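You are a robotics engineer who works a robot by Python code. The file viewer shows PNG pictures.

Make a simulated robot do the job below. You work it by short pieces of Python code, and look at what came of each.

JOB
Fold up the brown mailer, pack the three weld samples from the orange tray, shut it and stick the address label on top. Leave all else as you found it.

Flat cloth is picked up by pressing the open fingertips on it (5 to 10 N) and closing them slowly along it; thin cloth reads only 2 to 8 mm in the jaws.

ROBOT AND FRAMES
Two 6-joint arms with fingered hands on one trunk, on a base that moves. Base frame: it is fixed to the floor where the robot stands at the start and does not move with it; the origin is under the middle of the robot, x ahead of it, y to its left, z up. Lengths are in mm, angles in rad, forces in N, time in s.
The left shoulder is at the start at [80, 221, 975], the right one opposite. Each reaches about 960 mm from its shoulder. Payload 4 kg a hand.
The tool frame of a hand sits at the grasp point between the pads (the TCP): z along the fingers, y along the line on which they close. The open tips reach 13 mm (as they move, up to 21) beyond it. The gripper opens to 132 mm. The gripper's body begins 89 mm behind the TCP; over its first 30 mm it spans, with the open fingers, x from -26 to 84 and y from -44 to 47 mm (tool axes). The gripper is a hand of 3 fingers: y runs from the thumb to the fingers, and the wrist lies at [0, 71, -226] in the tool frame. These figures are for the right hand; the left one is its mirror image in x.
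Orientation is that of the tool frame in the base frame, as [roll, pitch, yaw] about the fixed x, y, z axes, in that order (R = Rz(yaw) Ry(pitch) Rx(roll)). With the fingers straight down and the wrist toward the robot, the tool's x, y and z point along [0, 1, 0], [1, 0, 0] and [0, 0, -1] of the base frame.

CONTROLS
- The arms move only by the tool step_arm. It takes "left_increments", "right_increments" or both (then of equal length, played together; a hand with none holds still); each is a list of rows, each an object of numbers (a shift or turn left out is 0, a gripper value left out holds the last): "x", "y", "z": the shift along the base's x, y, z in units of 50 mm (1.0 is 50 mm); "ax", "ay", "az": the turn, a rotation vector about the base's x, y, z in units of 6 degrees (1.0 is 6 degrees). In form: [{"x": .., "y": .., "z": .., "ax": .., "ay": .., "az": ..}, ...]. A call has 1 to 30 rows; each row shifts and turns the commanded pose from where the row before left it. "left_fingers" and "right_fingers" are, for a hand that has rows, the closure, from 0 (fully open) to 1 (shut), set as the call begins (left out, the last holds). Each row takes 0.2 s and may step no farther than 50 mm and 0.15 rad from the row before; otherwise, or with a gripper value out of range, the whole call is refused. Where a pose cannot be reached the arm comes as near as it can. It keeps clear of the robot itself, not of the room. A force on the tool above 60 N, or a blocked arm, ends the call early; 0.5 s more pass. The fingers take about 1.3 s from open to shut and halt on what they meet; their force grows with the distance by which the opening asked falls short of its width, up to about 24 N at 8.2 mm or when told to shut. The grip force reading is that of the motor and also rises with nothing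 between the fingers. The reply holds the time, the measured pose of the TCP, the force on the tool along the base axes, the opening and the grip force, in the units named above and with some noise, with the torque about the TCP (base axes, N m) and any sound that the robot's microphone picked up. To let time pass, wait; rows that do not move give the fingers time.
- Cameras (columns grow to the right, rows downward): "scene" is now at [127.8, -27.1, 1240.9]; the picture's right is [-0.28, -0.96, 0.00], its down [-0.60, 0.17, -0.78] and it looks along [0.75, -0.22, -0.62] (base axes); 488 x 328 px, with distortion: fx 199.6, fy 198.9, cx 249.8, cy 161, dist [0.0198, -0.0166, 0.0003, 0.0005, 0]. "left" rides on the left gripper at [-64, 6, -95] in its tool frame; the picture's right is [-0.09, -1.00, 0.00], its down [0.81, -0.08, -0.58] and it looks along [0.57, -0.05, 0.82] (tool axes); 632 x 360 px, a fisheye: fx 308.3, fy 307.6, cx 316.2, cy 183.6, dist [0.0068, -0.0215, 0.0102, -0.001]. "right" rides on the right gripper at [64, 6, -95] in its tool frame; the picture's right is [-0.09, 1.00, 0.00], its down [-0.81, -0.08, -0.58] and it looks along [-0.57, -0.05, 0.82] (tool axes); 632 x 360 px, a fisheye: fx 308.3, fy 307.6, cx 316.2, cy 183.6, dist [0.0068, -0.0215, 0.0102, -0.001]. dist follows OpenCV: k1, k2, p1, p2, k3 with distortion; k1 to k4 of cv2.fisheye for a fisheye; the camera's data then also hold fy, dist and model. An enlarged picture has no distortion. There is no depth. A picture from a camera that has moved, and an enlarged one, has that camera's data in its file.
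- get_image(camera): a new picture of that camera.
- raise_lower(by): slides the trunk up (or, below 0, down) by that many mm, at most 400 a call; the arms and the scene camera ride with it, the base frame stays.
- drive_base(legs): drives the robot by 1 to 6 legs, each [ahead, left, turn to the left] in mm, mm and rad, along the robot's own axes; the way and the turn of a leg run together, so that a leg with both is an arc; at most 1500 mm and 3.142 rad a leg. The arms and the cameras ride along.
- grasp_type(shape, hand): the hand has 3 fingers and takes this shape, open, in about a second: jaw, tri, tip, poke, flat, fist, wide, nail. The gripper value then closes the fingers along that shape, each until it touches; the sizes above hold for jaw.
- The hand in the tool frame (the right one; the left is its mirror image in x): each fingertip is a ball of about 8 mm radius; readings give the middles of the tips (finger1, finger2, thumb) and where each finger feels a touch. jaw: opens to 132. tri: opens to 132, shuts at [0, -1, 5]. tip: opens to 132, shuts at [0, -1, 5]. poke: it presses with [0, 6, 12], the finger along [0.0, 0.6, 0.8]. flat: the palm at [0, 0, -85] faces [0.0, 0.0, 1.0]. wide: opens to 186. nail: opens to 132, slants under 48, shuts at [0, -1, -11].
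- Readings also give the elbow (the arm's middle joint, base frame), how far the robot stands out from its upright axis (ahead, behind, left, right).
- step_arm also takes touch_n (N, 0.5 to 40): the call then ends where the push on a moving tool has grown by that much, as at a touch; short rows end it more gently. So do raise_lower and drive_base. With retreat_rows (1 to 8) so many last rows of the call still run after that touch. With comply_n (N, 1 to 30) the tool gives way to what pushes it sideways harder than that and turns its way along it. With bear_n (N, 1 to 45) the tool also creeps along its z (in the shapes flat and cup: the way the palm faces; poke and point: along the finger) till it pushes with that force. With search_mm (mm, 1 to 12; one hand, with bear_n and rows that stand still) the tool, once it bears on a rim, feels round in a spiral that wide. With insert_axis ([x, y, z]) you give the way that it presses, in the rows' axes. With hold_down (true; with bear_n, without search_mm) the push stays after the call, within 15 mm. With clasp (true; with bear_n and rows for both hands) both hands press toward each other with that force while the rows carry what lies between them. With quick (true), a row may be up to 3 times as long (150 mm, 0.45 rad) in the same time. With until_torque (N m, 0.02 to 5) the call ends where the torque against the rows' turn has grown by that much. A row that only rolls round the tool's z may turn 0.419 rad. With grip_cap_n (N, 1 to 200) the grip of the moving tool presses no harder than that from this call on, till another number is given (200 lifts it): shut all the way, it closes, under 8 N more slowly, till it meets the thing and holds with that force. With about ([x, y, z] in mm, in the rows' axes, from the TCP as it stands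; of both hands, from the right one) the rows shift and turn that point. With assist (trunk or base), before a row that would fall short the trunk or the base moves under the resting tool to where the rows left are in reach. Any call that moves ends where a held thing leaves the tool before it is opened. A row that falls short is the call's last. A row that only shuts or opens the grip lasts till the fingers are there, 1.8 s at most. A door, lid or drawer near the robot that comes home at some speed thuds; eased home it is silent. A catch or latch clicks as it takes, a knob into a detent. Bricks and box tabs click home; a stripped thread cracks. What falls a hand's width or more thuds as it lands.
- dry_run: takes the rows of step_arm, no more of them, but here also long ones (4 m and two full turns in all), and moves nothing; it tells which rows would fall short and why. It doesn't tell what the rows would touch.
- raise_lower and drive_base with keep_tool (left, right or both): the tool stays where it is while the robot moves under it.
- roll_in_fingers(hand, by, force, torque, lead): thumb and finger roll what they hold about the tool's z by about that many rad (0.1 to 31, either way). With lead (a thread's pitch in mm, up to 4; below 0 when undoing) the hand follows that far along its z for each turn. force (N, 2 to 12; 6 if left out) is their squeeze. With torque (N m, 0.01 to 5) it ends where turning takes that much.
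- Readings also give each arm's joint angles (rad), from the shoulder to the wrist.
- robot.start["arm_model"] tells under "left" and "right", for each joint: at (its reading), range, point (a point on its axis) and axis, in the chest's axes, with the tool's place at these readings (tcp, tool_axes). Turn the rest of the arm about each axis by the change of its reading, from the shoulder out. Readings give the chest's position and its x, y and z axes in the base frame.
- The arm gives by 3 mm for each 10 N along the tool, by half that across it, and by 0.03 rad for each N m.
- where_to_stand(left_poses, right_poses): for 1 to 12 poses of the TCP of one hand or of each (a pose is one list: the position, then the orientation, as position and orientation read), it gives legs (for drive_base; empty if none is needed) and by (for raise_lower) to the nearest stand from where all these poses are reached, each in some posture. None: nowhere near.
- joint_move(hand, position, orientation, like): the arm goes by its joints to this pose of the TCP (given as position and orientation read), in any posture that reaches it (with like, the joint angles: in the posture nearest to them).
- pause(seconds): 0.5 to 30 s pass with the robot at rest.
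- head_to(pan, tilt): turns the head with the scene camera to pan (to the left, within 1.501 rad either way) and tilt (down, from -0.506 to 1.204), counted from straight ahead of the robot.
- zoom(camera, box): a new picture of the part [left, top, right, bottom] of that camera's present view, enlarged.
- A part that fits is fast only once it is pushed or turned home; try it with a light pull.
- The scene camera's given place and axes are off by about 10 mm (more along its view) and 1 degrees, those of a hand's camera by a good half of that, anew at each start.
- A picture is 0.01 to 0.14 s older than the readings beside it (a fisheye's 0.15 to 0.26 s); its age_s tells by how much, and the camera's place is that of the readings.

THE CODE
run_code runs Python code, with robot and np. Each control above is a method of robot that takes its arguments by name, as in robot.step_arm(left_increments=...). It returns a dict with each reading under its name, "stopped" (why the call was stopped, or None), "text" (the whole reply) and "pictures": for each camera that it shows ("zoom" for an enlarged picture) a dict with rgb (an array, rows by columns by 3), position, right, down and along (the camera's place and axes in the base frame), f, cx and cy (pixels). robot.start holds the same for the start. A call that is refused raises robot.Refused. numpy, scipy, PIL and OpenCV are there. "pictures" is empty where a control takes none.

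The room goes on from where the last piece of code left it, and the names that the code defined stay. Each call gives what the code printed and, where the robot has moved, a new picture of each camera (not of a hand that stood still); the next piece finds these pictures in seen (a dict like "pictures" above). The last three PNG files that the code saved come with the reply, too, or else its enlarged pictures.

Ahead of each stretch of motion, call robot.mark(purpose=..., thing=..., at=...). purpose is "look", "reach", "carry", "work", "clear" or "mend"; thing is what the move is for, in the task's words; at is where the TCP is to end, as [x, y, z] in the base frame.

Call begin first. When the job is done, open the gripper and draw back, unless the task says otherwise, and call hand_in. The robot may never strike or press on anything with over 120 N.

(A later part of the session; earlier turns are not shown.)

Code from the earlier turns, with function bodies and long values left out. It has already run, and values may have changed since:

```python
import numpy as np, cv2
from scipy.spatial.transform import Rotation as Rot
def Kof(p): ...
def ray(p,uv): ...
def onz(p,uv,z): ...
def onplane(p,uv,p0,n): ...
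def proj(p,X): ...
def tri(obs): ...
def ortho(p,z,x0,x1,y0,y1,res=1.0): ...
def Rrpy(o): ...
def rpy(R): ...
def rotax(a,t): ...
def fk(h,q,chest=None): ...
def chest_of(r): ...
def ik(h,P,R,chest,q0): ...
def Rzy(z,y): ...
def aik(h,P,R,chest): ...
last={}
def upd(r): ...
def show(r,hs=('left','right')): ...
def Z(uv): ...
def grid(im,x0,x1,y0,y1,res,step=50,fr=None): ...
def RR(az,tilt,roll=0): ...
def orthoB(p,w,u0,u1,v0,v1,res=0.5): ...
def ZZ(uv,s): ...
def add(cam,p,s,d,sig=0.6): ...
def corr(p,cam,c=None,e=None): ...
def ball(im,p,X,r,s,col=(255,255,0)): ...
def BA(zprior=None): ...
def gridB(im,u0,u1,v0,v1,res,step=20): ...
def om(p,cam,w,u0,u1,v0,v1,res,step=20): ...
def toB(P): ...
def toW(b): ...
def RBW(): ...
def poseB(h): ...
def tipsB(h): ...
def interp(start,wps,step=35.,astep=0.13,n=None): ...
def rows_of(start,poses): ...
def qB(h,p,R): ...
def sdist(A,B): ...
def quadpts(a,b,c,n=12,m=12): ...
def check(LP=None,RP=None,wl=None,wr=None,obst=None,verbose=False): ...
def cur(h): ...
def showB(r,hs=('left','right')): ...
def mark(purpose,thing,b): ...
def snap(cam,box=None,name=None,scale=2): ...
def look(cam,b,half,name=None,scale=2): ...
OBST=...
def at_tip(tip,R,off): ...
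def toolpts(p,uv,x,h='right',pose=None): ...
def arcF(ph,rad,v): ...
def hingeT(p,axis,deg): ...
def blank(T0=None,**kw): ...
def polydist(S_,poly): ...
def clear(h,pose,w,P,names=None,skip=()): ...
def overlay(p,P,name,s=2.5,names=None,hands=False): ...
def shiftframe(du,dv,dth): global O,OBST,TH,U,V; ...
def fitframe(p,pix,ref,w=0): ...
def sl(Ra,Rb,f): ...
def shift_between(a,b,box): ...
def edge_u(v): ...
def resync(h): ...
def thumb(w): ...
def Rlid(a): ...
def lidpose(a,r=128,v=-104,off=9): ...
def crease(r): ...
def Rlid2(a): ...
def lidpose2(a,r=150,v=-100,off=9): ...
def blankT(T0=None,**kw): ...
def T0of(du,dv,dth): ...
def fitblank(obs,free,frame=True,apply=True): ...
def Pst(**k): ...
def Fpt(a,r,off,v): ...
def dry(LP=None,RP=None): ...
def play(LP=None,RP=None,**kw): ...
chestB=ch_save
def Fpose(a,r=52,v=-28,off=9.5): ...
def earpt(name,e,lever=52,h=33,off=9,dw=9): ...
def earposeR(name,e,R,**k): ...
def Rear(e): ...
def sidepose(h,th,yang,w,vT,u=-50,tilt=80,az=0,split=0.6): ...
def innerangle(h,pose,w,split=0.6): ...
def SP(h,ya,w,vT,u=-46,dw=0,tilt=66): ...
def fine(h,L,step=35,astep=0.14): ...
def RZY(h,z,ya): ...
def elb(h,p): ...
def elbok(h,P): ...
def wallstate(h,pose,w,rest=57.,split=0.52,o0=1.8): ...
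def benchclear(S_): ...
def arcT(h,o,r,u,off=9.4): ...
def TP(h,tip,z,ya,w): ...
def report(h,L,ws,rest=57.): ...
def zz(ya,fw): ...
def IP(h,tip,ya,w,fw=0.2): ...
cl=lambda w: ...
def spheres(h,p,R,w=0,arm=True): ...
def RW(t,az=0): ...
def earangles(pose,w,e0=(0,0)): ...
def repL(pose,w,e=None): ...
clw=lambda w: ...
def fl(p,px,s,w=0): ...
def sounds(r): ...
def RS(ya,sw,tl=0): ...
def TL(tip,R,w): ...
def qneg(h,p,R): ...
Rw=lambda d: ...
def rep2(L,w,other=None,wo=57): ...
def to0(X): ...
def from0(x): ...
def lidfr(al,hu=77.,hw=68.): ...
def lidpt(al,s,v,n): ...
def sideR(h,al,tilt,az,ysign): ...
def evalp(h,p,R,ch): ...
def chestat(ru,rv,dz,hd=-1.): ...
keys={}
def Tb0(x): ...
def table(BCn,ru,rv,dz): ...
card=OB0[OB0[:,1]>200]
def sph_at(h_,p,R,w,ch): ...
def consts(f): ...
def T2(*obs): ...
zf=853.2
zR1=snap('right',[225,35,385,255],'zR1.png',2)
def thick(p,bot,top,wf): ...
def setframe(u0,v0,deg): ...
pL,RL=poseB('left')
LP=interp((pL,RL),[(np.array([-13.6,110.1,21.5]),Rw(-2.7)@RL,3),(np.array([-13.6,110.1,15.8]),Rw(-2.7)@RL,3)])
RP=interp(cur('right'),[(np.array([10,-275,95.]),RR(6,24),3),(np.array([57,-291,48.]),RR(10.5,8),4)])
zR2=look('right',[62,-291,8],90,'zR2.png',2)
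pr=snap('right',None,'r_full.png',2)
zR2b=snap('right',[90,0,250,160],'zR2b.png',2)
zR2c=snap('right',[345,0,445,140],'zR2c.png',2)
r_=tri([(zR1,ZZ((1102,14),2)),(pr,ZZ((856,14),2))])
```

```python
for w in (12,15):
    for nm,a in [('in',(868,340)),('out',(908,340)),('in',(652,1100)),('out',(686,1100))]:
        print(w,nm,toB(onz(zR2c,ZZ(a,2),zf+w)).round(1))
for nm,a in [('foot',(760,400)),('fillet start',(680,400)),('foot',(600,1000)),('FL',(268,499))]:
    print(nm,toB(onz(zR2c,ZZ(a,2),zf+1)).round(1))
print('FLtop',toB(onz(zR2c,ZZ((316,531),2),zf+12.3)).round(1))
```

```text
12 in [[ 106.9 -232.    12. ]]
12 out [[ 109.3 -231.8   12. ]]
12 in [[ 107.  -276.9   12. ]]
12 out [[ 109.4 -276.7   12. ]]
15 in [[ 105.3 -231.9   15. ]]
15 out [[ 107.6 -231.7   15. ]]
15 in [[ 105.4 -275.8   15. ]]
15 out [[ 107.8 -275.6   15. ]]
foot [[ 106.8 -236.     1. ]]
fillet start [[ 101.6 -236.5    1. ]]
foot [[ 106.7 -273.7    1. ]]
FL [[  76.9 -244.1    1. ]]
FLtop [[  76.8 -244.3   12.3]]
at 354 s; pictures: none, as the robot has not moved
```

```python
print(type(card),np.shape(card)); print(np.round(np.array(card)[:6],1) if np.ndim(card)==2 else card)
print(type(OBST),np.shape(OBST))
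ch=chestB()
for az in (0,10,-10):
  for v in (95,140,200):
    R=sideR('left',85,15,az,-1); p=lidpt(85,95+(v-95)*0.268,v,0)
    m,q=evalp('left',p,R,ch); print(az,v,p.round(1),round(m,2),None if q is None else np.round(q,2),R[:,2].round(2),R[:,1].round(2))
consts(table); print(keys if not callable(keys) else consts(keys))
```

```text
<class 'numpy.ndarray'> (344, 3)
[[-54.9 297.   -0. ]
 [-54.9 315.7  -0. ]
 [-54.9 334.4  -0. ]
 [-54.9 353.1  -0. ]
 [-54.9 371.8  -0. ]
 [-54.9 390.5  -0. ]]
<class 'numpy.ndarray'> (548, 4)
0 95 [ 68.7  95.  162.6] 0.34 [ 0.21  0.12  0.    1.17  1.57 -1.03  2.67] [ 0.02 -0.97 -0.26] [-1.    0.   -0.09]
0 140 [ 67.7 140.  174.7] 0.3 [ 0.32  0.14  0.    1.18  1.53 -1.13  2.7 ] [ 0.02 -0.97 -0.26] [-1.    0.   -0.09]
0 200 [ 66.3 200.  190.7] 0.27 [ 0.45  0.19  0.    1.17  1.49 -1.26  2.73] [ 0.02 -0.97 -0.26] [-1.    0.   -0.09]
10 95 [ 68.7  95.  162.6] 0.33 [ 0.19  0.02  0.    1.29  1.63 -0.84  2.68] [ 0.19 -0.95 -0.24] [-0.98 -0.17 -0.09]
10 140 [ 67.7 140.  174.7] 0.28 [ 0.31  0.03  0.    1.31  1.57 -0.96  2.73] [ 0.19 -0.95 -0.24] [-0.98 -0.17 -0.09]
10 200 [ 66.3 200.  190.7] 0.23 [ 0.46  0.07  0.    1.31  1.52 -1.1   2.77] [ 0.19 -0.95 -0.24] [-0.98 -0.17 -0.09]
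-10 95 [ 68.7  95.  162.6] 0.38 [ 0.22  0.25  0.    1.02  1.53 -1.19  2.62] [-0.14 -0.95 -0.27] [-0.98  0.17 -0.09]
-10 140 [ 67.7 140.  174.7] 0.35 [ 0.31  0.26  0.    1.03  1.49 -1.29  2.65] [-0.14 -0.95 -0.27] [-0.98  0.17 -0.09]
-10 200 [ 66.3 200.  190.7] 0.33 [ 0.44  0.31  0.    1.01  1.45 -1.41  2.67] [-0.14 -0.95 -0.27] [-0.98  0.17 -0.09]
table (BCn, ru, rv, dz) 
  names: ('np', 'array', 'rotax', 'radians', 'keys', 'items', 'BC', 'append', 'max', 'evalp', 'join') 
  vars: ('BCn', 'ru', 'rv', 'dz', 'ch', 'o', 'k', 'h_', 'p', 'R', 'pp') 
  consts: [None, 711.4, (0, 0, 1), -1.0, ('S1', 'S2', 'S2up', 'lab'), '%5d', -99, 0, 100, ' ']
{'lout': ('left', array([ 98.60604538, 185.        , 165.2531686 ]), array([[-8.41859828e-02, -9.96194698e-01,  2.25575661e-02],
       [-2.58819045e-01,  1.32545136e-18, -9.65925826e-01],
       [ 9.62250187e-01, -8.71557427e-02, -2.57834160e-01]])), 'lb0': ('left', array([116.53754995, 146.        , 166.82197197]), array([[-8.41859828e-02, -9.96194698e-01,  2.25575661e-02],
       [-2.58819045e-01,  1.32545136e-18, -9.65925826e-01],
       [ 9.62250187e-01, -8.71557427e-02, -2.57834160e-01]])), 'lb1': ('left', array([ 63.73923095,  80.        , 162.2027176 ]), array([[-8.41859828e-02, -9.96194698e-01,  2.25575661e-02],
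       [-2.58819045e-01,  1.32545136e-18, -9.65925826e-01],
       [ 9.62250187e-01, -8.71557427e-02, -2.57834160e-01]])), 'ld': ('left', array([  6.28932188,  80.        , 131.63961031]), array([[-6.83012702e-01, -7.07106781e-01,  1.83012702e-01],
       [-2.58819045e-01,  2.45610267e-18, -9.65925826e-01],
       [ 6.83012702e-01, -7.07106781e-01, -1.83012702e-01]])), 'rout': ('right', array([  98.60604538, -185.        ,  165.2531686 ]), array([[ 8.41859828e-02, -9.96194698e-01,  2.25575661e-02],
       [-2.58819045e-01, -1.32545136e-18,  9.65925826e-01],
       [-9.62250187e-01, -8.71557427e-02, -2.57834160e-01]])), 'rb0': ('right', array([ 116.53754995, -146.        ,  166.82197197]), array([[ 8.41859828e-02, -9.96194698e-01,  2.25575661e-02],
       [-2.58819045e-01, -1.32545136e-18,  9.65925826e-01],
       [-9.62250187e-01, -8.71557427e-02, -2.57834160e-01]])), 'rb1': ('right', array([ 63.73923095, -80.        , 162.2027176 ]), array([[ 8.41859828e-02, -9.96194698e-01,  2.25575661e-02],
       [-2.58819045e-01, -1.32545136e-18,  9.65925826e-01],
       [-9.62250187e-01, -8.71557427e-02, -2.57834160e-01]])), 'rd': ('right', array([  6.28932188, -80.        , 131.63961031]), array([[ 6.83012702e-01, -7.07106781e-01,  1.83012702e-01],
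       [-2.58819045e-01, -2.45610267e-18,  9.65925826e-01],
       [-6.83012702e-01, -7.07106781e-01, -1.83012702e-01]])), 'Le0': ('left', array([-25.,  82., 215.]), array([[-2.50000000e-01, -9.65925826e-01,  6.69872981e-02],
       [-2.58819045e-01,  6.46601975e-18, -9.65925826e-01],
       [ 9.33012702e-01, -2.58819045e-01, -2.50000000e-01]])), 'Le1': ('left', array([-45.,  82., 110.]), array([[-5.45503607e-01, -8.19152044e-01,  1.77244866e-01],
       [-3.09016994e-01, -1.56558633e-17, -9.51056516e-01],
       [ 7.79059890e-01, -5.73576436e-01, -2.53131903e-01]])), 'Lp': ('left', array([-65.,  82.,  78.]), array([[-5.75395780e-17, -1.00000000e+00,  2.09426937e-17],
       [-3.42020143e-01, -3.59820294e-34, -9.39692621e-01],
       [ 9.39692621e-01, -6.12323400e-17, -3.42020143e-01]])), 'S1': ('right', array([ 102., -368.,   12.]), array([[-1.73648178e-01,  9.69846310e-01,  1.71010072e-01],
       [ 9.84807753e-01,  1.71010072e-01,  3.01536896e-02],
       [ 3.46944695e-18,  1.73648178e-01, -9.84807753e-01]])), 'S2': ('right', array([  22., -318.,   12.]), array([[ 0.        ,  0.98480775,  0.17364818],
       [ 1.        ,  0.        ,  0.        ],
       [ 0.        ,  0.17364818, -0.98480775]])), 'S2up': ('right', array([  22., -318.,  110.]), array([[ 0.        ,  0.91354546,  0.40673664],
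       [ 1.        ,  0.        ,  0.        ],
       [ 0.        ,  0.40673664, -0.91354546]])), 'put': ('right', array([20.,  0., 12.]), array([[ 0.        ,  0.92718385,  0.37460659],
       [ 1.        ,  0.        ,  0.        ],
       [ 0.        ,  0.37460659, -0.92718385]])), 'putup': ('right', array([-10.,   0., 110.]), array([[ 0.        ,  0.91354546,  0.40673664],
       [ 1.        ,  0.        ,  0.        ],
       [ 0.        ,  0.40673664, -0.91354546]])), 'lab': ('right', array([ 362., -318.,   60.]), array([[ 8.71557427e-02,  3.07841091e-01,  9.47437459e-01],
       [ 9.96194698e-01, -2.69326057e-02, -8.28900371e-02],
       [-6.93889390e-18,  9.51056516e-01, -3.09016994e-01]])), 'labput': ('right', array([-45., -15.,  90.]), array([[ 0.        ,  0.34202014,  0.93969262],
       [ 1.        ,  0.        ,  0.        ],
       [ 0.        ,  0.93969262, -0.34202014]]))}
at 354 s; pictures: none, as the robot has not moved
```

```python
from scipy.interpolate import CubicSpline
ch=chestB(); P0=Pst()
cardB=Tb0(card)
def fkp(h,q,ch):
    o=fk(h,q,ch); return np.array(o[0]),np.array(o[1])
pL,RL=poseB('left')
m,q0=evalp('left',pL,RL,ch); print(np.round(q0,2),last['left_joint angles'],fkp('left',q0,ch)[0],pL)
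def armS(h,q,ch,w):
    p,R=fkp(h,q,ch); S_=spheres(h,p,R,w,False); pts=fk(h,q,ch)[2]
    L=[np.r_[p+(pts[5]-p)*0+(pts[5]-(p+R@np.array([0,10,-140])))*f+R@np.array([0,10,-140]),44] for f in (0.3,0.65,1)]
    L+=[np.r_[pts[5]+(pts[3]-pts[5])*f,50] for f in (0,0.25,0.5,0.75,1)]
    return np.r_[S_,np.array(L)]
def cardclear(S_): return (np.linalg.norm(S_[:,None,:3]-cardB[None],axis=2)-S_[:,None,3]).min()
def boxclear(S_,P,names=None):
    return {n:round(float(min(polydist(s[:3],P[n])-s[3] for s in S_)),1) for n in (names or P)}
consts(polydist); print(np.round(fk('left',q0,ch)[2],0))
print(clear('left',(pL,RL),12,P0))
```

```text
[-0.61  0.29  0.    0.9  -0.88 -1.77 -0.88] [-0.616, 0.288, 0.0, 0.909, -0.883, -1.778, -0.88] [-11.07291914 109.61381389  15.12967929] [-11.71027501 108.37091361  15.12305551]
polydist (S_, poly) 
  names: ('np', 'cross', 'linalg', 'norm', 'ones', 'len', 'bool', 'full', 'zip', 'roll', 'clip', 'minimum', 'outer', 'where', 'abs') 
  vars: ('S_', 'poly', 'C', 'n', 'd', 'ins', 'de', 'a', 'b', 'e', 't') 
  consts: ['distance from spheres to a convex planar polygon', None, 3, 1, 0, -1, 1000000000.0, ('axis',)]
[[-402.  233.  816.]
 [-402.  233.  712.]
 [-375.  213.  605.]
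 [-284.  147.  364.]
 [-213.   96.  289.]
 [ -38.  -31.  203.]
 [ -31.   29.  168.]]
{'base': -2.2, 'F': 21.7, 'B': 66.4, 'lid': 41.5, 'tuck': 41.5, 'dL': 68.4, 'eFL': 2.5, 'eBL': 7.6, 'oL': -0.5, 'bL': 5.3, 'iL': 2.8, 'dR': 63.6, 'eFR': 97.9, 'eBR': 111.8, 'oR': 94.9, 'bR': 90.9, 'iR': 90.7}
at 354 s; pictures: none, as the robot has not moved
```

```python
def boxclear(S_,P,names=None):
    return {n:round(float(np.min(polydist(S_,P[n]))),1) for n in (names or P)}
def jpath(h,qs,ch,n=200):
    qs=np.array(qs,float); d=np.r_[0,np.cumsum(np.linalg.norm(np.diff(qs,axis=0)*[3,3,0,2,1,1,0.7],axis=1))]
    cs=CubicSpline(d,qs,bc_type='natural'); return cs(np.linspace(0,d[-1],n))
def resample(poses,step=40,astep=0.14):
    c=[0]
    for (a,Ra),(b,Rb) in zip(poses[:-1],poses[1:]):
        c.append(c[-1]+max(np.linalg.norm(b-a)/step,np.linalg.norm(Rot.from_matrix(Rb@Ra.T).as_rotvec())/astep))
    c=np.array(c); n=int(np.ceil(c[-1])); out=[]
    for t in np.linspace(0,c[-1],n+1)[1:]:
        i=min(np.searchsorted(c,t-1e-9),len(c)-1); i=max(i,1); f=(t-c[i-1])/max(c[i]-c[i-1],1e-9)
        a,Ra=poses[i-1]; b,Rb=poses[i]
        out.append((a+f*(b-a),Rot.from_rotvec(f*Rot.from_matrix(Rb@Ra.T).as_rotvec()).as_matrix()@Ra))
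    return out
def report(h,path,ch,w,P,names=None):
    for i,(p,R) in enumerate(path):
        m,q=evalp(h,p,R,ch)
        if q is None: print(i,p.round(0),'NO IK'); continue
        S_=armS(h,q,ch,w); bc=boxclear(S_,P,names); k=min(bc,key=bc.get)
        print(i,p.round(0),'z',R[:,2].round(2),'m %.2f'%m,np.round(q,2)[[0,1,3,4,5,6]],k,bc[k],'card %.0f'%cardclear(S_),'low %.0f'%(S_[:,2]-S_[:,3]).min())
pUp=np.array([-16,114,98.]); RUp=RL
m,q1=evalp('left',pUp,RUp,ch); print(m,q1)
Rend=sideR('left',85,15,10,-1); pend=lidpt(85,120,205,4)
m,q3=evalp('left',pend,Rend,ch); print(m,q3)
q2=np.array([0.12,-0.22,0,1.55,0.45,-1.1,1.0])
Q=jpath('left',[q1,q2,q3],ch)
path=resample([fkp('left',q,ch) for q in Q])
report('left',path,ch,40,P0)
```

```text
0.05299260988289167 [-0.60944887  0.17915546  0.          1.31458719 -0.95735103 -1.95413739
 -1.13067059]
0.24449510404282826 [ 0.47363665  0.07238804  0.          1.29765935  1.52243346 -1.11488304
  2.7574749 ]
0 [-11. 124.  79.] z [ 0.16  0.25 -0.96] m 0.12 [-0.56  0.14  1.34 -0.88 -1.88 -1.01] bL 0.5 card 238 low 58
1 [ -7. 131.  63.] z [ 0.21  0.17 -0.96] m 0.19 [-0.51  0.1   1.36 -0.8  -1.82 -0.9 ] iL -6.4 card 228 low 44
2 [ -5. 138.  50.] z [ 0.27  0.1  -0.96] m 0.25 [-0.47  0.07  1.39 -0.73 -1.76 -0.79] eBL -7.4 card 218 low 33
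3 [ -3. 143.  40.] z [ 0.32  0.05 -0.95] m 0.30 [-0.43  0.03  1.41 -0.66 -1.7  -0.69] eFL -8.3 card 210 low 26
4 [ -1. 149.  32.] z [ 0.38  0.   -0.93] m 0.36 [-0.39  0.    1.43 -0.59 -1.65 -0.59] iL -9.7 card 204 low 17
5 [  0. 155.  27.] z [ 0.43 -0.03 -0.9 ] m 0.41 [-0.36 -0.02  1.44 -0.52 -1.6  -0.49] oL -9.0 card 199 low 9
6 [  1. 161.  23.] z [ 0.48 -0.05 -0.87] m 0.45 [-0.32 -0.05  1.46 -0.46 -1.55 -0.4 ] bL -1.3 card 195 low 3
7 [  2. 167.  21.] z [ 0.53 -0.06 -0.84] m 0.50 [-0.29 -0.07  1.48 -0.4  -1.51 -0.31] oL 5.8 card 193 low -2
8 [  3. 174.  19.] z [ 0.58 -0.05 -0.82] m 0.54 [-0.25 -0.1   1.49 -0.34 -1.47 -0.22] oL 2.5 card 190 low -5
9 [  3. 181.  18.] z [ 0.61 -0.04 -0.79] m 0.58 [-0.22 -0.12  1.5  -0.28 -1.43 -0.13] oL 0.5 card 188 low -8
10 [  3. 189.  18.] z [ 0.65 -0.02 -0.76] m 0.62 [-0.19 -0.14  1.51 -0.22 -1.39 -0.04] oL 0.7 card 185 low -9
11 [  2. 197.  18.] z [ 0.67  0.01 -0.74] m 0.65 [-0.16 -0.15  1.52 -0.17 -1.35  0.04] oL 3.7 card 180 low -10
12 [  1. 205.  18.] z [ 0.69  0.05 -0.72] m 0.69 [-0.13 -0.17  1.53 -0.11 -1.32  0.13] oL 8.3 card 168 low -11
13 [ -0. 214.  18.] z [ 0.7   0.08 -0.71] m 0.72 [-0.1  -0.18  1.54 -0.05 -1.29  0.22] oL 14.1 card 156 low -12
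14 [ -2. 222.  17.] z [ 0.7   0.12 -0.71] m 0.75 [-0.08 -0.19  1.55  0.   -1.26  0.3 ] oL 21.0 card 144 low -12
15 [ -5. 230.  17.] z [ 0.69  0.17 -0.7 ] m 0.77 [-0.05 -0.2   1.55  0.06 -1.23  0.39] oL 28.9 card 133 low -13
16 [ -8. 238.  16.] z [ 0.67  0.2  -0.71] m 0.80 [-0.03 -0.21  1.56  0.11 -1.21  0.47] oL 37.6 card 124 low -13
17 [-11. 245.  14.] z [ 0.65  0.24 -0.72] m 0.82 [-0.   -0.22  1.56  0.17 -1.19  0.56] oL 47.1 card 115 low -14
18 [-15. 252.  13.] z [ 0.62  0.27 -0.74] m 0.84 [ 0.02 -0.22  1.56  0.22 -1.17  0.64] oL 57.1 card 108 low -15
19 [-19. 257.  11.] z [ 0.59  0.29 -0.76] m 0.86 [ 0.05 -0.22  1.56  0.28 -1.15  0.73] bL 67.5 card 102 low -16
20 [-22. 261.   8.] z [ 0.54  0.31 -0.78] m 0.88 [ 0.07 -0.22  1.56  0.33 -1.13  0.81] oL 71.4 card 99 low -17
21 [-26. 264.   6.] z [ 0.5   0.31 -0.81] m 0.89 [ 0.09 -0.22  1.55  0.38 -1.11  0.9 ] oL 72.5 card 98 low -17
22 [-30. 266.   3.] z [ 0.45  0.31 -0.84] m 0.90 [ 0.12 -0.22  1.55  0.44 -1.1   0.98] oL 73.9 card 98 low -18
23 [-33. 266.   1.] z [ 0.4   0.29 -0.87] m 0.92 [ 0.14 -0.22  1.55  0.49 -1.09  1.07] bL 75.6 card 97 low -19
24 [-36. 265.  -1.] z [ 0.35  0.27 -0.9 ] m 0.92 [ 0.16 -0.21  1.54  0.55 -1.08  1.16] bL 77.8 card 98 low -18
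25 [-37. 262.  -2.] z [ 0.3   0.23 -0.93] m 0.93 [ 0.18 -0.2   1.53  0.6  -1.08  1.25] bL 80.5 card 100 low -18
26 [-38. 259.  -3.] z [ 0.25  0.18 -0.95] m 0.94 [ 0.2  -0.19  1.52  0.66 -1.07  1.34] bL 83.8 card 104 low -16
27 [-38. 254.  -2.] z [ 0.21  0.12 -0.97] m 0.94 [ 0.22 -0.18  1.51  0.71 -1.07  1.43] oL 83.1 card 109 low -16
28 [-38. 248.  -0.] z [ 0.17  0.05 -0.98] m 0.94 [ 0.24 -0.17  1.5   0.77 -1.06  1.52] oL 82.4 card 107 low -16
29 [-35. 241.   3.] z [ 0.14 -0.03 -0.99] m 0.95 [ 0.26 -0.16  1.49  0.83 -1.06  1.61] oL 81.8 card 99 low -13
30 [-32. 234.   8.] z [ 0.11 -0.12 -0.99] m 0.95 [ 0.27 -0.14  1.48  0.88 -1.06  1.7 ] bL 81.1 card 92 low -9
31 [-28. 226.  14.] z [ 0.09 -0.21 -0.97] m 0.94 [ 0.29 -0.13  1.46  0.94 -1.06  1.79] bL 80.9 card 87 low -5
32 [-22. 219.  23.] z [ 0.07 -0.3  -0.95] m 0.94 [ 0.31 -0.11  1.45  0.99 -1.06  1.88] oL 79.4 card 82 low 2
33 [-16. 212.  33.] z [ 0.06 -0.4  -0.92] m 0.94 [ 0.33 -0.09  1.43  1.05 -1.07  1.98] dL 71.6 card 78 low 11
34 [ -8. 205.  46.] z [ 0.06 -0.49 -0.87] m 0.93 [ 0.35 -0.07  1.42  1.11 -1.07  2.07] dL 61.9 card 75 low 22
35 [  1. 200.  60.] z [ 0.07 -0.58 -0.81] m 0.83 [ 0.36 -0.05  1.4   1.17 -1.08  2.17] dL 53.3 card 72 low 35
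36 [ 10. 196.  77.] z [ 0.08 -0.67 -0.74] m 0.74 [ 0.38 -0.03  1.39  1.23 -1.08  2.26] dL 46.9 card 70 low 51
37 [ 20. 193.  96.] z [ 0.09 -0.75 -0.66] m 0.64 [ 0.4  -0.01  1.37  1.28 -1.09  2.36] dL 35.9 card 70 low 70
38 [ 31. 192. 116.] z [ 0.11 -0.81 -0.57] m 0.54 [ 0.42  0.01  1.35  1.34 -1.09  2.46] dL 22.4 card 69 low 90
39 [ 42. 194. 139.] z [ 0.14 -0.87 -0.47] m 0.44 [ 0.44  0.03  1.33  1.4  -1.1   2.56] dL 20.4 card 69 low 106
40 [ 52. 198. 162.] z [ 0.16 -0.92 -0.36] m 0.34 [ 0.45  0.05  1.32  1.46 -1.11  2.66] dL 27.0 card 68 low 114
41 [ 63. 204. 187.] z [ 0.19 -0.95 -0.24] m 0.24 [ 0.47  0.07  1.3   1.52 -1.11  2.76] dL 37.1 card 64 low 125
at 354 s; pictures: none, as the robot has not moved
```

```python
for h,sg in (('left',1),('right',-1)):
  for ys in (1,-1):
    for al in (85,65,45):
      o=[]
      for tilt,az in ((15,0),(15,20),(35,0),(35,20),(50,20)):
        for v in (95,170):
          m,q=evalp(h,lidpt(al,100,sg*v,0),sideR(h,al,tilt,az,ys),ch); o.append('%5.2f'%m)
      print(h,ys,al,' '.join(o), None if q is None else np.round(q,2))
```

```text
left 1 85 -9.00 -9.00  0.02 -0.09 -0.17 -0.24  0.00 -0.11 -0.03 -0.14 [ 0.22  0.27  0.    1.35  0.78 -2.15  0.11]
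left 1 65 -0.05 -0.12  0.12 -0.00 -0.03 -0.12  0.18  0.05  0.20  0.07 [ 0.27  0.02  0.    1.61  0.73 -1.94 -0.18]
left 1 45  0.14  0.05  0.28  0.15  0.25  0.14  0.44  0.27  0.55  0.38 [ 0.33 -0.17  0.    1.66  0.75 -1.63 -0.55]
left -1 85  0.32  0.34  0.33  0.30  0.07  0.17  0.01 -0.07  0.40  0.10 [ 0.16 -0.1   0.    1.77  0.55 -0.76 -2.9 ]
left -1 65  0.81  0.69  0.59  0.78  0.68  0.69  0.89  0.76  0.10  0.47 [ 0.2  -0.3   0.    1.75  1.32 -0.44  2.54]
left -1 45  0.61  0.45  0.36  0.48  0.84  0.80  0.28  0.58 -0.05  0.50 [ 0.25 -0.35  0.    1.52  2.36 -0.71  1.42]
right 1 85 -9.00 -9.00 -0.02 -0.10 -0.19 -0.24 -0.03 -0.13 -0.06 -0.16 [ 0.23  0.31  0.    1.3   0.76 -2.17  0.06]
right 1 65 -0.06 -0.11  0.09 -0.02 -0.05 -0.13  0.14  0.02  0.16  0.04 [ 0.29  0.06  0.    1.57  0.72 -1.97 -0.23]
right 1 45  0.11  0.04  0.24  0.13  0.22  0.12  0.38  0.23  0.49  0.33 [ 0.36 -0.13  0.    1.63  0.74 -1.67 -0.6 ]
right -1 85  0.33  0.36  0.32  0.30  0.11  0.20 -0.07 -0.03  0.30  0.02 [ 0.19 -0.08  0.    1.74  0.61 -0.8  -2.98]
right -1 65  0.80  0.64  0.66  0.82  0.68  0.69  0.84  0.74  0.29  0.49 [ 0.25 -0.26  0.    1.73  1.34 -0.52  2.51]
right -1 45  0.56  0.40  0.42  0.43  0.89  0.75  0.39  0.64  0.17  0.62 [ 0.32 -0.31  0.    1.5   2.24 -0.77  1.52]
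at 354 s; pictures: none, as the robot has not moved
```

```python
def longway(R0,R1,n):
    rv=Rot.from_matrix(R1@R0.T).as_rotvec(); a=np.linalg.norm(rv); rv=rv/a*(a-2*np.pi)
    return [Rot.from_rotvec(rv*f).as_matrix()@R0 for f in np.linspace(0,1,n)],np.degrees(2*np.pi-a)
def curve(pts,ts,n):
    from scipy.interpolate import PchipInterpolator
    return PchipInterpolator(ts,np.array(pts,float))(np.linspace(0,1,n))
Rs,ang=longway(RL,Rend,29); print(ang)
ps=curve([pUp,[-22,160,108],[-35,205,125],[-10,215,165],pend],[0,0.15,0.4,0.75,1],29)
path=list(zip(ps,Rs))
report('left',path,ch,40,P0)
```

```text
247.4506039709489
0 [-16. 114.  98.] z [ 0.11  0.33 -0.94] m 0.05 [-0.61  0.18  1.31 -0.96 -1.95 -1.13] bL 14.5 card 251 low 76
1 [-17. 126. 100.] z [ 0.01  0.41 -0.91] m -0.05 [-0.58  0.26  1.18 -0.97 -2.05 -1.12] iL 8.7 card 242 low 77
2 [-19. 138. 103.] z [-0.1   0.48 -0.87] m -0.13 [-0.55  0.35  1.01 -0.98 -2.14 -1.08] tuck -15.2 card 234 low 77
3 [-20. 149. 105.] z [-0.22  0.53 -0.82] m -0.19 [-0.52  0.46  0.79 -0.95 -2.2  -1.02] tuck -42.0 card 227 low 77
4 [-22. 158. 108.] z [-0.33  0.57 -0.75] m -0.19 [-0.48  0.65  0.39 -0.86 -2.2  -0.84] tuck -60.1 card 222 low 77
5 [-23. 167. 110.] NO IK
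6 [-26. 175. 112.] NO IK
7 [-28. 183. 114.] NO IK
8 [-31. 190. 117.] NO IK
9 [-33. 196. 119.] NO IK
10 [-34. 201. 122.] NO IK
11 [-35. 205. 124.] NO IK
12 [-35. 206. 128.] NO IK
13 [-34. 208. 131.] NO IK
14 [-32. 210. 135.] NO IK
15 [-30. 211. 139.] NO IK
16 [-28. 212. 144.] NO IK
17 [-25. 213. 148.] NO IK
18 [-22. 214. 153.] NO IK
19 [-18. 215. 157.] NO IK
20 [-14. 215. 161.] NO IK
21 [-10. 215. 165.] NO IK
22 [ -5. 215. 168.] NO IK
23 [  3. 214. 172.] NO IK
24 [ 13. 213. 175.] NO IK
25 [ 24. 211. 178.] z [-0.12 -0.99  0.01] m 0.38 [ 0.51  0.38  0.59  1.76 -1.62  2.34] dL 37.2 card 35 low 89
26 [ 36. 209. 181.] z [-0.01 -1.   -0.07] m 0.50 [ 0.52  0.24  0.91  1.72 -1.45  2.5 ] dL 33.9 card 46 low 100
27 [ 49. 207. 184.] z [ 0.09 -0.98 -0.15] m 0.37 [ 0.5   0.14  1.12  1.64 -1.28  2.63] dL 34.8 card 56 low 112
28 [ 63. 205. 187.] z [ 0.19 -0.95 -0.24] m 0.24 [ 0.47  0.07  1.3   1.52 -1.11  2.76] dL 37.8 card 63 low 125
at 354 s; pictures: none, as the robot has not moved
```

```python
from scipy.optimize import least_squares
def wristpath(h,qa,qb,pts,ts,ch,n=60,q6mid=None):
    ps=curve(pts,ts,n); out=[]; x=np.array(qa)[[0,1,3]]
    for f,p in zip(np.linspace(0,1,n),ps):
        q=np.array(qa)+(np.array(qb)-np.array(qa))*f
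        if q6mid is not None: q[5]+=q6mid*4*f*(1-f)
        def e(x):
            q[[0,1,3]]=x; return fkp(h,q,ch)[0]-p
        x=least_squares(e,x).x; q[[0,1,3]]=x; out.append(fkp(h,q,ch))
    return out
for q6m in (0,0.3,-0.3):
    pp=wristpath('left',q1,q3,[pUp,[-30,160,108],[-45,200,120],[-15,215,160],pend],[0,0.15,0.4,0.8,1],ch,q6mid=q6m)
    print(q6m,len(resample(pp,astep=0.145)))
pp=wristpath('left',q1,q3,[pUp,[-30,160,108],[-45,200,120],[-15,215,160],pend],[0,0.15,0.4,0.8,1],ch,q6mid=0)
Lturn=resample(pp,astep=0.145)
report('left',Lturn,ch,40,P0)
```

```text
0 41
0.3 42
-0.3 39
0 [-18. 122. 100.] z [ 0.18  0.25 -0.95] m 0.07 [-0.58  0.11  1.43 -0.9  -1.93 -1.05] iL 12.9 card 245 low 78
1 [-21. 130. 101.] z [ 0.24  0.19 -0.95] m 0.09 [-0.55  0.05  1.53 -0.84 -1.91 -0.95] iL 13.3 card 238 low 82
2 [-23. 139. 103.] z [ 0.3   0.13 -0.95] m 0.11 [-0.51 -0.01  1.62 -0.78 -1.89 -0.85] iL 16.6 card 232 low 86
3 [-26. 147. 105.] z [ 0.36  0.08 -0.93] m 0.14 [-0.48 -0.06  1.68 -0.72 -1.87 -0.75] iL 22.0 card 226 low 89
4 [-28. 154. 107.] z [ 0.41  0.04 -0.91] m 0.16 [-0.44 -0.1   1.74 -0.65 -1.85 -0.64] oL 28.2 card 222 low 92
5 [-30. 161. 108.] z [ 0.46  0.02 -0.89] m 0.18 [-0.41 -0.14  1.79 -0.58 -1.82 -0.54] oL 34.5 card 219 low 91
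6 [-32. 167. 110.] z [ 0.51  0.   -0.86] m 0.21 [-0.38 -0.17  1.82 -0.51 -1.8  -0.43] oL 41.2 card 217 low 90
7 [-35. 172. 111.] z [ 0.55 -0.   -0.84] m 0.23 [-0.34 -0.2   1.85 -0.44 -1.78 -0.32] oL 48.2 card 215 low 89
8 [-37. 178. 112.] z [ 0.58  0.   -0.81] m 0.25 [-0.31 -0.23  1.88 -0.37 -1.76 -0.21] oL 55.5 card 214 low 88
9 [-39. 183. 113.] z [ 0.61  0.01 -0.79] m 0.27 [-0.28 -0.25  1.9  -0.3  -1.73 -0.11] oL 62.8 card 214 low 88
10 [-41. 187. 114.] z [ 0.63  0.03 -0.78] m 0.30 [-0.26 -0.27  1.92 -0.24 -1.71  0.  ] oL 70.2 card 211 low 88
11 [-43. 192. 116.] z [ 0.64  0.05 -0.76] m 0.32 [-0.23 -0.28  1.94 -0.17 -1.69  0.11] oL 77.5 card 205 low 88
12 [-44. 195. 117.] z [ 0.65  0.08 -0.75] m 0.34 [-0.21 -0.3   1.95 -0.1  -1.66  0.21] bL 80.0 card 199 low 89
13 [-45. 198. 118.] z [ 0.65  0.1  -0.75] m 0.37 [-0.18 -0.31  1.96 -0.03 -1.64  0.32] bL 79.5 card 194 low 90
14 [-45. 200. 120.] z [ 0.65  0.13 -0.75] m 0.39 [-0.16 -0.31  1.97  0.03 -1.62  0.42] bL 78.5 card 191 low 91
15 [-45. 202. 122.] z [ 0.64  0.15 -0.76] m 0.41 [-0.14 -0.31  1.98  0.1  -1.6   0.53] bL 77.4 card 188 low 93
16 [-44. 203. 124.] z [ 0.62  0.17 -0.76] m 0.43 [-0.11 -0.32  1.98  0.16 -1.57  0.63] bL 76.7 card 185 low 96
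17 [-44. 205. 126.] z [ 0.6   0.18 -0.78] m 0.45 [-0.09 -0.32  1.99  0.23 -1.55  0.73] bL 76.7 card 183 low 99
18 [-43. 206. 128.] z [ 0.57  0.19 -0.8 ] m 0.48 [-0.06 -0.31  2.    0.29 -1.53  0.83] bL 77.3 card 181 low 103
19 [-41. 207. 130.] z [ 0.55  0.2  -0.82] m 0.50 [-0.04 -0.31  2.    0.35 -1.51  0.93] bL 78.5 card 180 low 107
20 [-40. 209. 133.] z [ 0.51  0.19 -0.84] m 0.52 [-0.01 -0.3   2.    0.42 -1.49  1.02] oL 80.2 card 180 low 111
21 [-38. 210. 135.] z [ 0.48  0.18 -0.86] m 0.54 [ 0.02 -0.3   2.    0.48 -1.47  1.12] oL 82.4 card 179 low 116
22 [-37. 211. 138.] z [ 0.44  0.16 -0.88] m 0.56 [ 0.05 -0.29  2.    0.54 -1.45  1.21] oL 85.2 card 177 low 120
23 [-35. 212. 140.] z [ 0.41  0.13 -0.9 ] m 0.57 [ 0.09 -0.28  2.    0.6  -1.43  1.31] oL 88.5 card 175 low 125
24 [-32. 213. 143.] z [ 0.37  0.09 -0.92] m 0.57 [ 0.12 -0.27  1.99  0.66 -1.41  1.4 ] oL 92.3 card 173 low 128
25 [-30. 213. 145.] z [ 0.34  0.04 -0.94] m 0.58 [ 0.15 -0.26  1.99  0.72 -1.39  1.49] dL 90.6 card 172 low 129
26 [-28. 214. 148.] z [ 0.31 -0.01 -0.95] m 0.59 [ 0.19 -0.25  1.97  0.77 -1.37  1.58] dL 85.5 card 171 low 130
27 [-25. 214. 151.] z [ 0.28 -0.07 -0.96] m 0.60 [ 0.23 -0.24  1.96  0.83 -1.35  1.67] dL 79.7 card 171 low 131
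28 [-22. 215. 153.] z [ 0.25 -0.14 -0.96] m 0.62 [ 0.26 -0.22  1.94  0.89 -1.33  1.76] dL 74.4 card 159 low 133
29 [-19. 215. 156.] z [ 0.23 -0.22 -0.95] m 0.64 [ 0.3  -0.21  1.92  0.94 -1.31  1.85] dL 70.3 card 148 low 135
30 [-16. 215. 159.] z [ 0.21 -0.3  -0.93] m 0.67 [ 0.33 -0.2   1.9   1.   -1.29  1.94] dL 66.8 card 137 low 136
31 [-13. 215. 161.] z [ 0.2  -0.38 -0.9 ] m 0.70 [ 0.37 -0.19  1.87  1.05 -1.27  2.02] dL 63.4 card 128 low 137
32 [ -8. 215. 164.] z [ 0.19 -0.46 -0.87] m 0.74 [ 0.4  -0.17  1.83  1.11 -1.25  2.11] dL 58.8 card 118 low 138
33 [ -2. 214. 167.] z [ 0.18 -0.54 -0.82] m 0.77 [ 0.42 -0.15  1.78  1.16 -1.24  2.19] dL 53.3 card 109 low 139
34 [  6. 213. 170.] z [ 0.18 -0.62 -0.76] m 0.72 [ 0.44 -0.12  1.73  1.22 -1.22  2.28] dL 47.7 card 99 low 141
35 [ 14. 212. 173.] z [ 0.18 -0.7  -0.69] m 0.64 [ 0.46 -0.09  1.67  1.27 -1.2   2.36] dL 42.5 card 90 low 144
36 [ 23. 211. 176.] z [ 0.17 -0.77 -0.62] m 0.56 [ 0.47 -0.06  1.6   1.32 -1.18  2.44] dL 38.2 card 81 low 147
37 [ 33. 209. 178.] z [ 0.17 -0.83 -0.53] m 0.48 [ 0.48 -0.03  1.53  1.37 -1.16  2.52] dL 35.6 card 74 low 150
38 [ 43. 208. 181.] z [ 0.18 -0.88 -0.44] m 0.40 [ 0.48  0.01  1.46  1.43 -1.15  2.6 ] dL 35.0 card 69 low 145
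39 [ 53. 207. 184.] z [ 0.18 -0.92 -0.34] m 0.32 [ 0.48  0.04  1.38  1.47 -1.13  2.68] dL 36.5 card 67 low 135
40 [ 63. 205. 187.] z [ 0.19 -0.95 -0.24] m 0.24 [ 0.47  0.07  1.3   1.52 -1.11  2.76] dL 37.8 card 64 low 125
at 354 s; pictures: none, as the robot has not moved
```

```python
Rg=RR(10.6,3); pg=np.array([59.3,-288.7,14.9])
resync('left'); resync('right')
pL,RL=cur('left')
LP=[(pL,RL),(pL+[0,1,2],RL)]+interp((pL+[0,1,2],RL),[(pL+[-1,4,35],RL,2),(pUp,RL,2)])
RP=interp(cur('right'),[(pg+[-0.5,0,18],RR(10.6,4),3),(pg+[0,0,6],Rg,3)])
print(dry(LP,RP+[(pg-[0,0,3],Rg)]))
mark('reach','weld sample (lap joint)',pg)
r=play(LP,RP,lf=cl(40),rf=cl(51.5))
zR3=look('right',[75,-291,8],70,'zR3.png',1.5)
```

```text
resync left [ 1.9 -1.7 -0.7]
resync right [ 1.4 -0.9 -1.9]
True
L [-17.1, 114.3, 95.5] z [0.11, 0.33, -0.94] y [-0.04, -0.94, -0.34] F [0.8, -0.1, 0.4] w 39.9 g 0.1 tips [[-29.7, 90.9, 81.3], [-6.6, 89.6, 82.1], [-15.1, 142.9, 102.1]]
R [57.7, -289.9, 21.7] z [0.05, 0.02, -1.0] y [0.98, 0.19, 0.05] F [-0.3, -0.1, 0.2] w 51.5 g 0.1 tips [[89.2, -272.3, 19.3], [94.2, -295.7, 18.5], [23.7, -296.3, 15.8]]
at 356 s; pictures: scene, right, left, zR3.png
```

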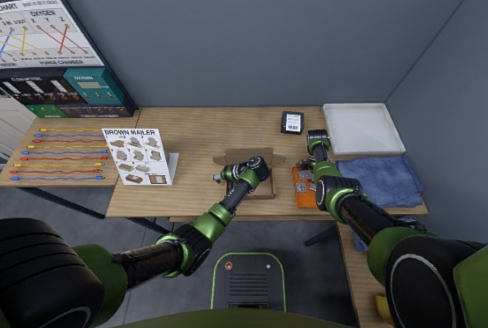

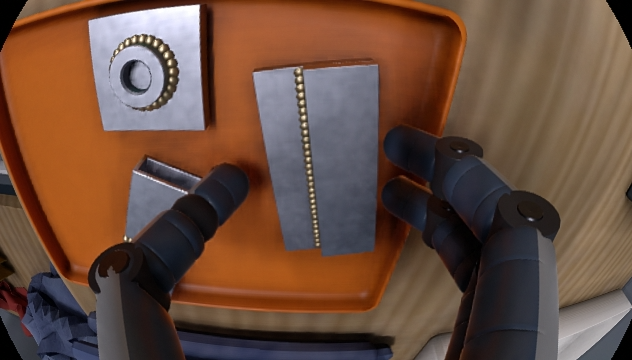

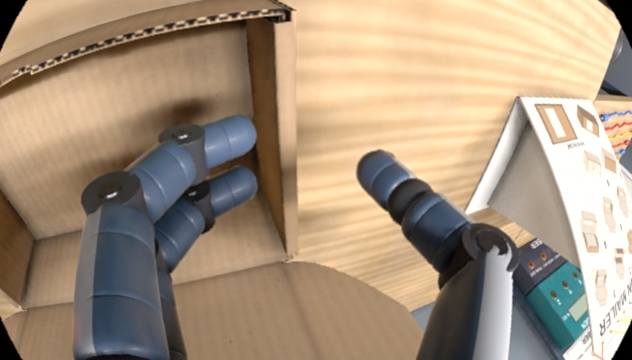

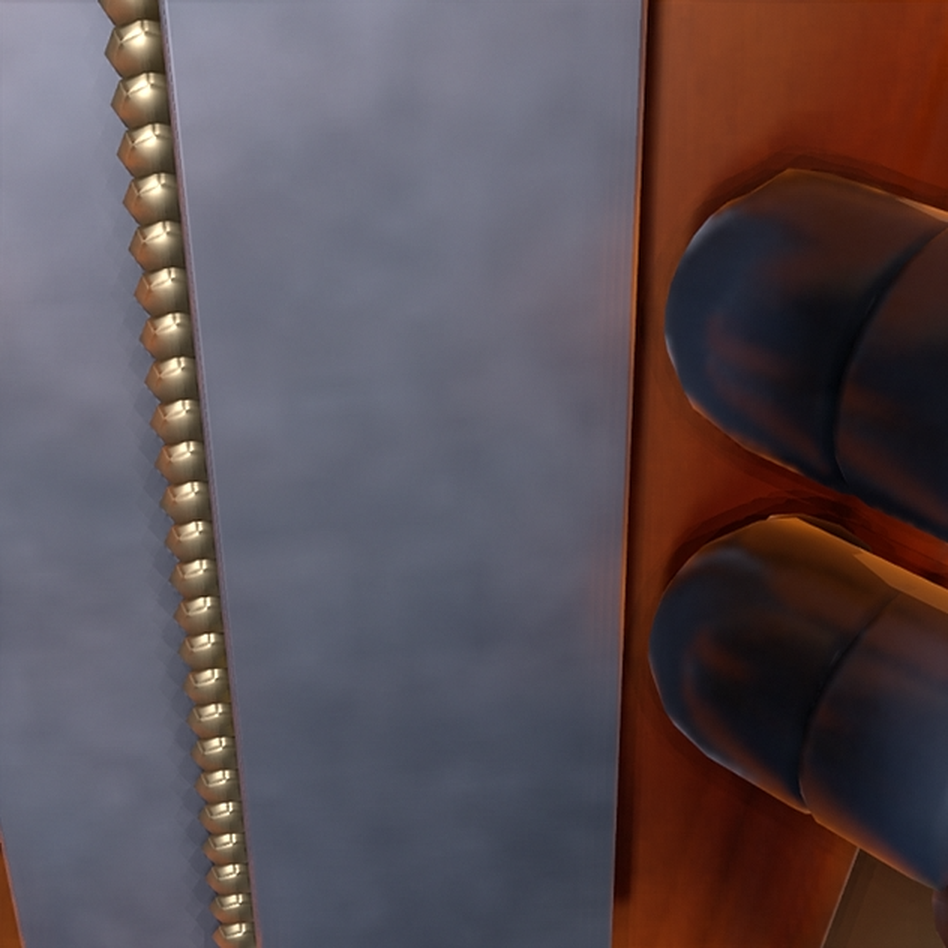

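```python
p0,_=cur('right')
RP=[(p0+[0.6*min(1,i/2),0,-1.5*i],Rg) for i in range(1,7)]
r=play(None,RP,touch_n=2.0)
print(r['text'].split('\n')[0][:200])
if poseB('right')[0][2]<17.5:
    r=play(Lturn[:6],[cur('right')]*6,rf=1.0,grip_cap_n=15)
    print(last['right_fingertips'],r.get('right_touch'))
```

```text
STOPPED: stopped in row 5 (right hand): the force on the tool changed by as much as was asked; the commanded pose now lies on the row's line, as far along as the tool got
R [61.6, -290.4, 17.5] z [0.05, 0.02, -1.0] y [0.98, 0.19, 0.05] F [-0.4, -0.1, 1.4] w 51.4 g 0.0 tips [[93.1, -272.8, 15.0], [98.0, -296.2, 14.2], [27.5, -296.8, 11.7]]
  | right_touch: [-, -, [-5.0, -38.1, 14.8]]
  | stopped in row 5 (right hand): the force on the tool changed by as much as was asked; the commanded pose now lies on the row's line, as far along as the tool got
clock: 357.6
at 358 s; pictures: scene, right
```

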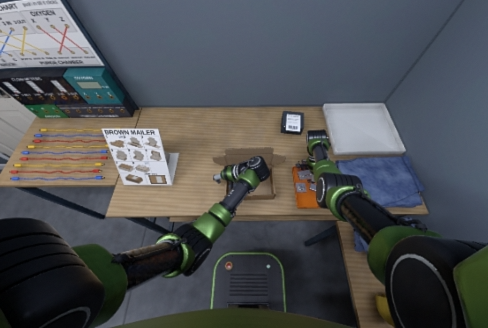

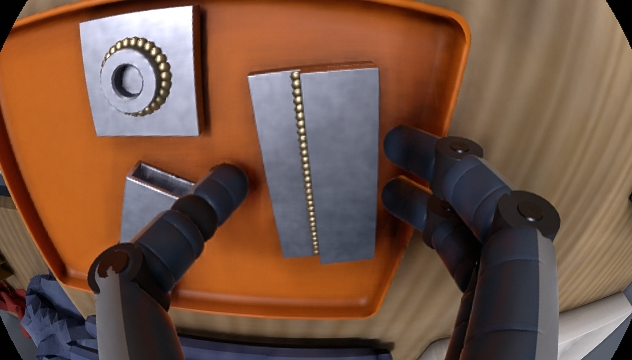

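```python
r=play(Lturn[:6],[cur('right')]*6,rf=1.0,grip_cap_n=15)
print(last['right_fingertips'],r.get('right_touch'))
```

```text
L [-31.4, 161.6, 106.1] z [0.46, 0.02, -0.89] y [0.48, -0.85, 0.23] F [-0.2, -0.4, 0.1] w 39.9 g 0.0 tips [[-25.3, 132.2, 103.9], [-7.4, 144.5, 111.9], [-43.5, 186.6, 96.3]]
R [62.8, -289.4, 18.2] z [0.05, 0.02, -1.0] y [0.98, 0.19, 0.05] F [0.3, 0.4, 3.6] w 34.7 g 11.5 tips [[86.5, -272.3, 14.1], [90.1, -296.5, 14.2], [40.2, -294.2, 14.1]]
  | right_touch: [[11.2, 20.6, 7.0], [-11.8, 19.9, 7.6], [0.0, -23.7, 12.8]]
[[12.3, 26.2, 5.5], [-12.1, 25.2, 5.2], [-0.5, -23.3, 2.9]] [[11.2, 20.6, 7.0], [-11.8, 19.9, 7.6], [0.0, -23.7, 12.8]]
at 359 s; pictures: scene, right, left
```

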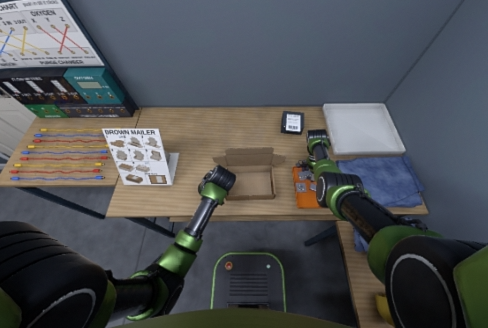

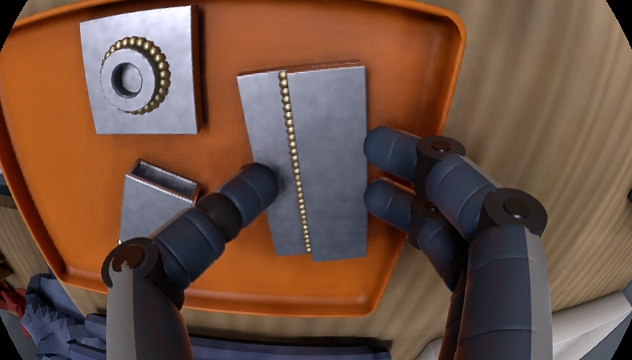

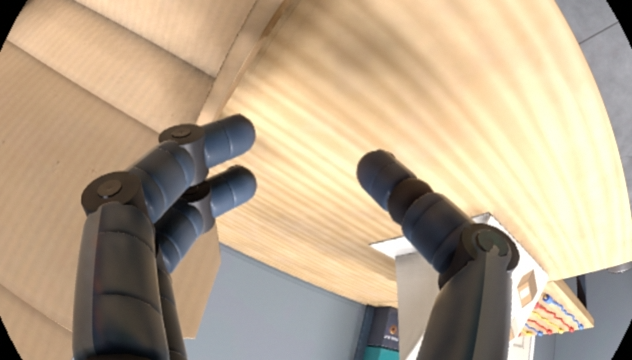

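```python
zR4=snap('right',[215,50,415,270],'zR4.png',2)
zS4=snap('scene',[285,155,345,200],'zS4.png',2)
zB2=snap('scene',[205,135,295,205],'zB2.png',2.5)
print(r['text'])
```

```text
clock: 359.4
left_position: [436.8, -39.1, 959.3]
left_orientation: [2.888, -0.406, 0.829]
left_contact_force: [-0.1, -0.4, 0.1]
left_ft_torque: [0.03, -0.02, -0.01]
left_gripper_width: 39.9
left_grasp_force: 0.0
left_shape: jaw
left_fingertips: [[-12.0, 27.3, 4.2], [11.1, 27.4, 5.5], [0.4, -29.2, 3.6]]
left_joint angles: [-0.408, -0.138, 0.0, 1.785, -0.574, -1.827, -0.534]
left_elbow: [47.1, -45.0, 1190.8]
right_position: [622.7, -460.7, 871.4]
right_orientation: [3.091, -0.006, 1.97]
right_contact_force: [0.2, 0.5, 3.6]
right_ft_torque: [-0.04, 0.08, -0.01]
right_gripper_width: 34.7
right_grasp_force: 11.5
right_shape: jaw
right_fingertips: [[12.3, 26.2, 5.5], [-12.1, 25.2, 5.2], [-0.5, -23.3, 2.9]]
right_touch: [[11.2, 20.6, 7.0], [-11.8, 19.9, 7.6], [0.0, -23.7, 12.8]]
right_joint angles: [0.119, 0.559, 0.0, 0.623, -0.194, -1.798, -0.309]
right_elbow: [371.4, -462.2, 1268.5]
left joints allow a turn about the tool's z of: [2.094, -3.491]
right joints allow a turn about the tool's z of: [3.316, -2.618]
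trunk travel left (down, up): [-818.0, 22.0]
robot x, y, heading: [21.8, -278.7, 0.191]
stands out: [667.0, 290.0, 315.0, 338.0]
chest position: [25.3, -277.3, 1565.9]
chest axes: [[0.9813, 0.1927, -0.0021], [-0.1927, 0.9813, 0.0001], [0.0021, 0.0003, 1.0]]
head pan, tilt: [-0.002, 1.049]
stops so far: 1
at 359 s; pictures: zR4.png, zS4.png, zB2.png
```

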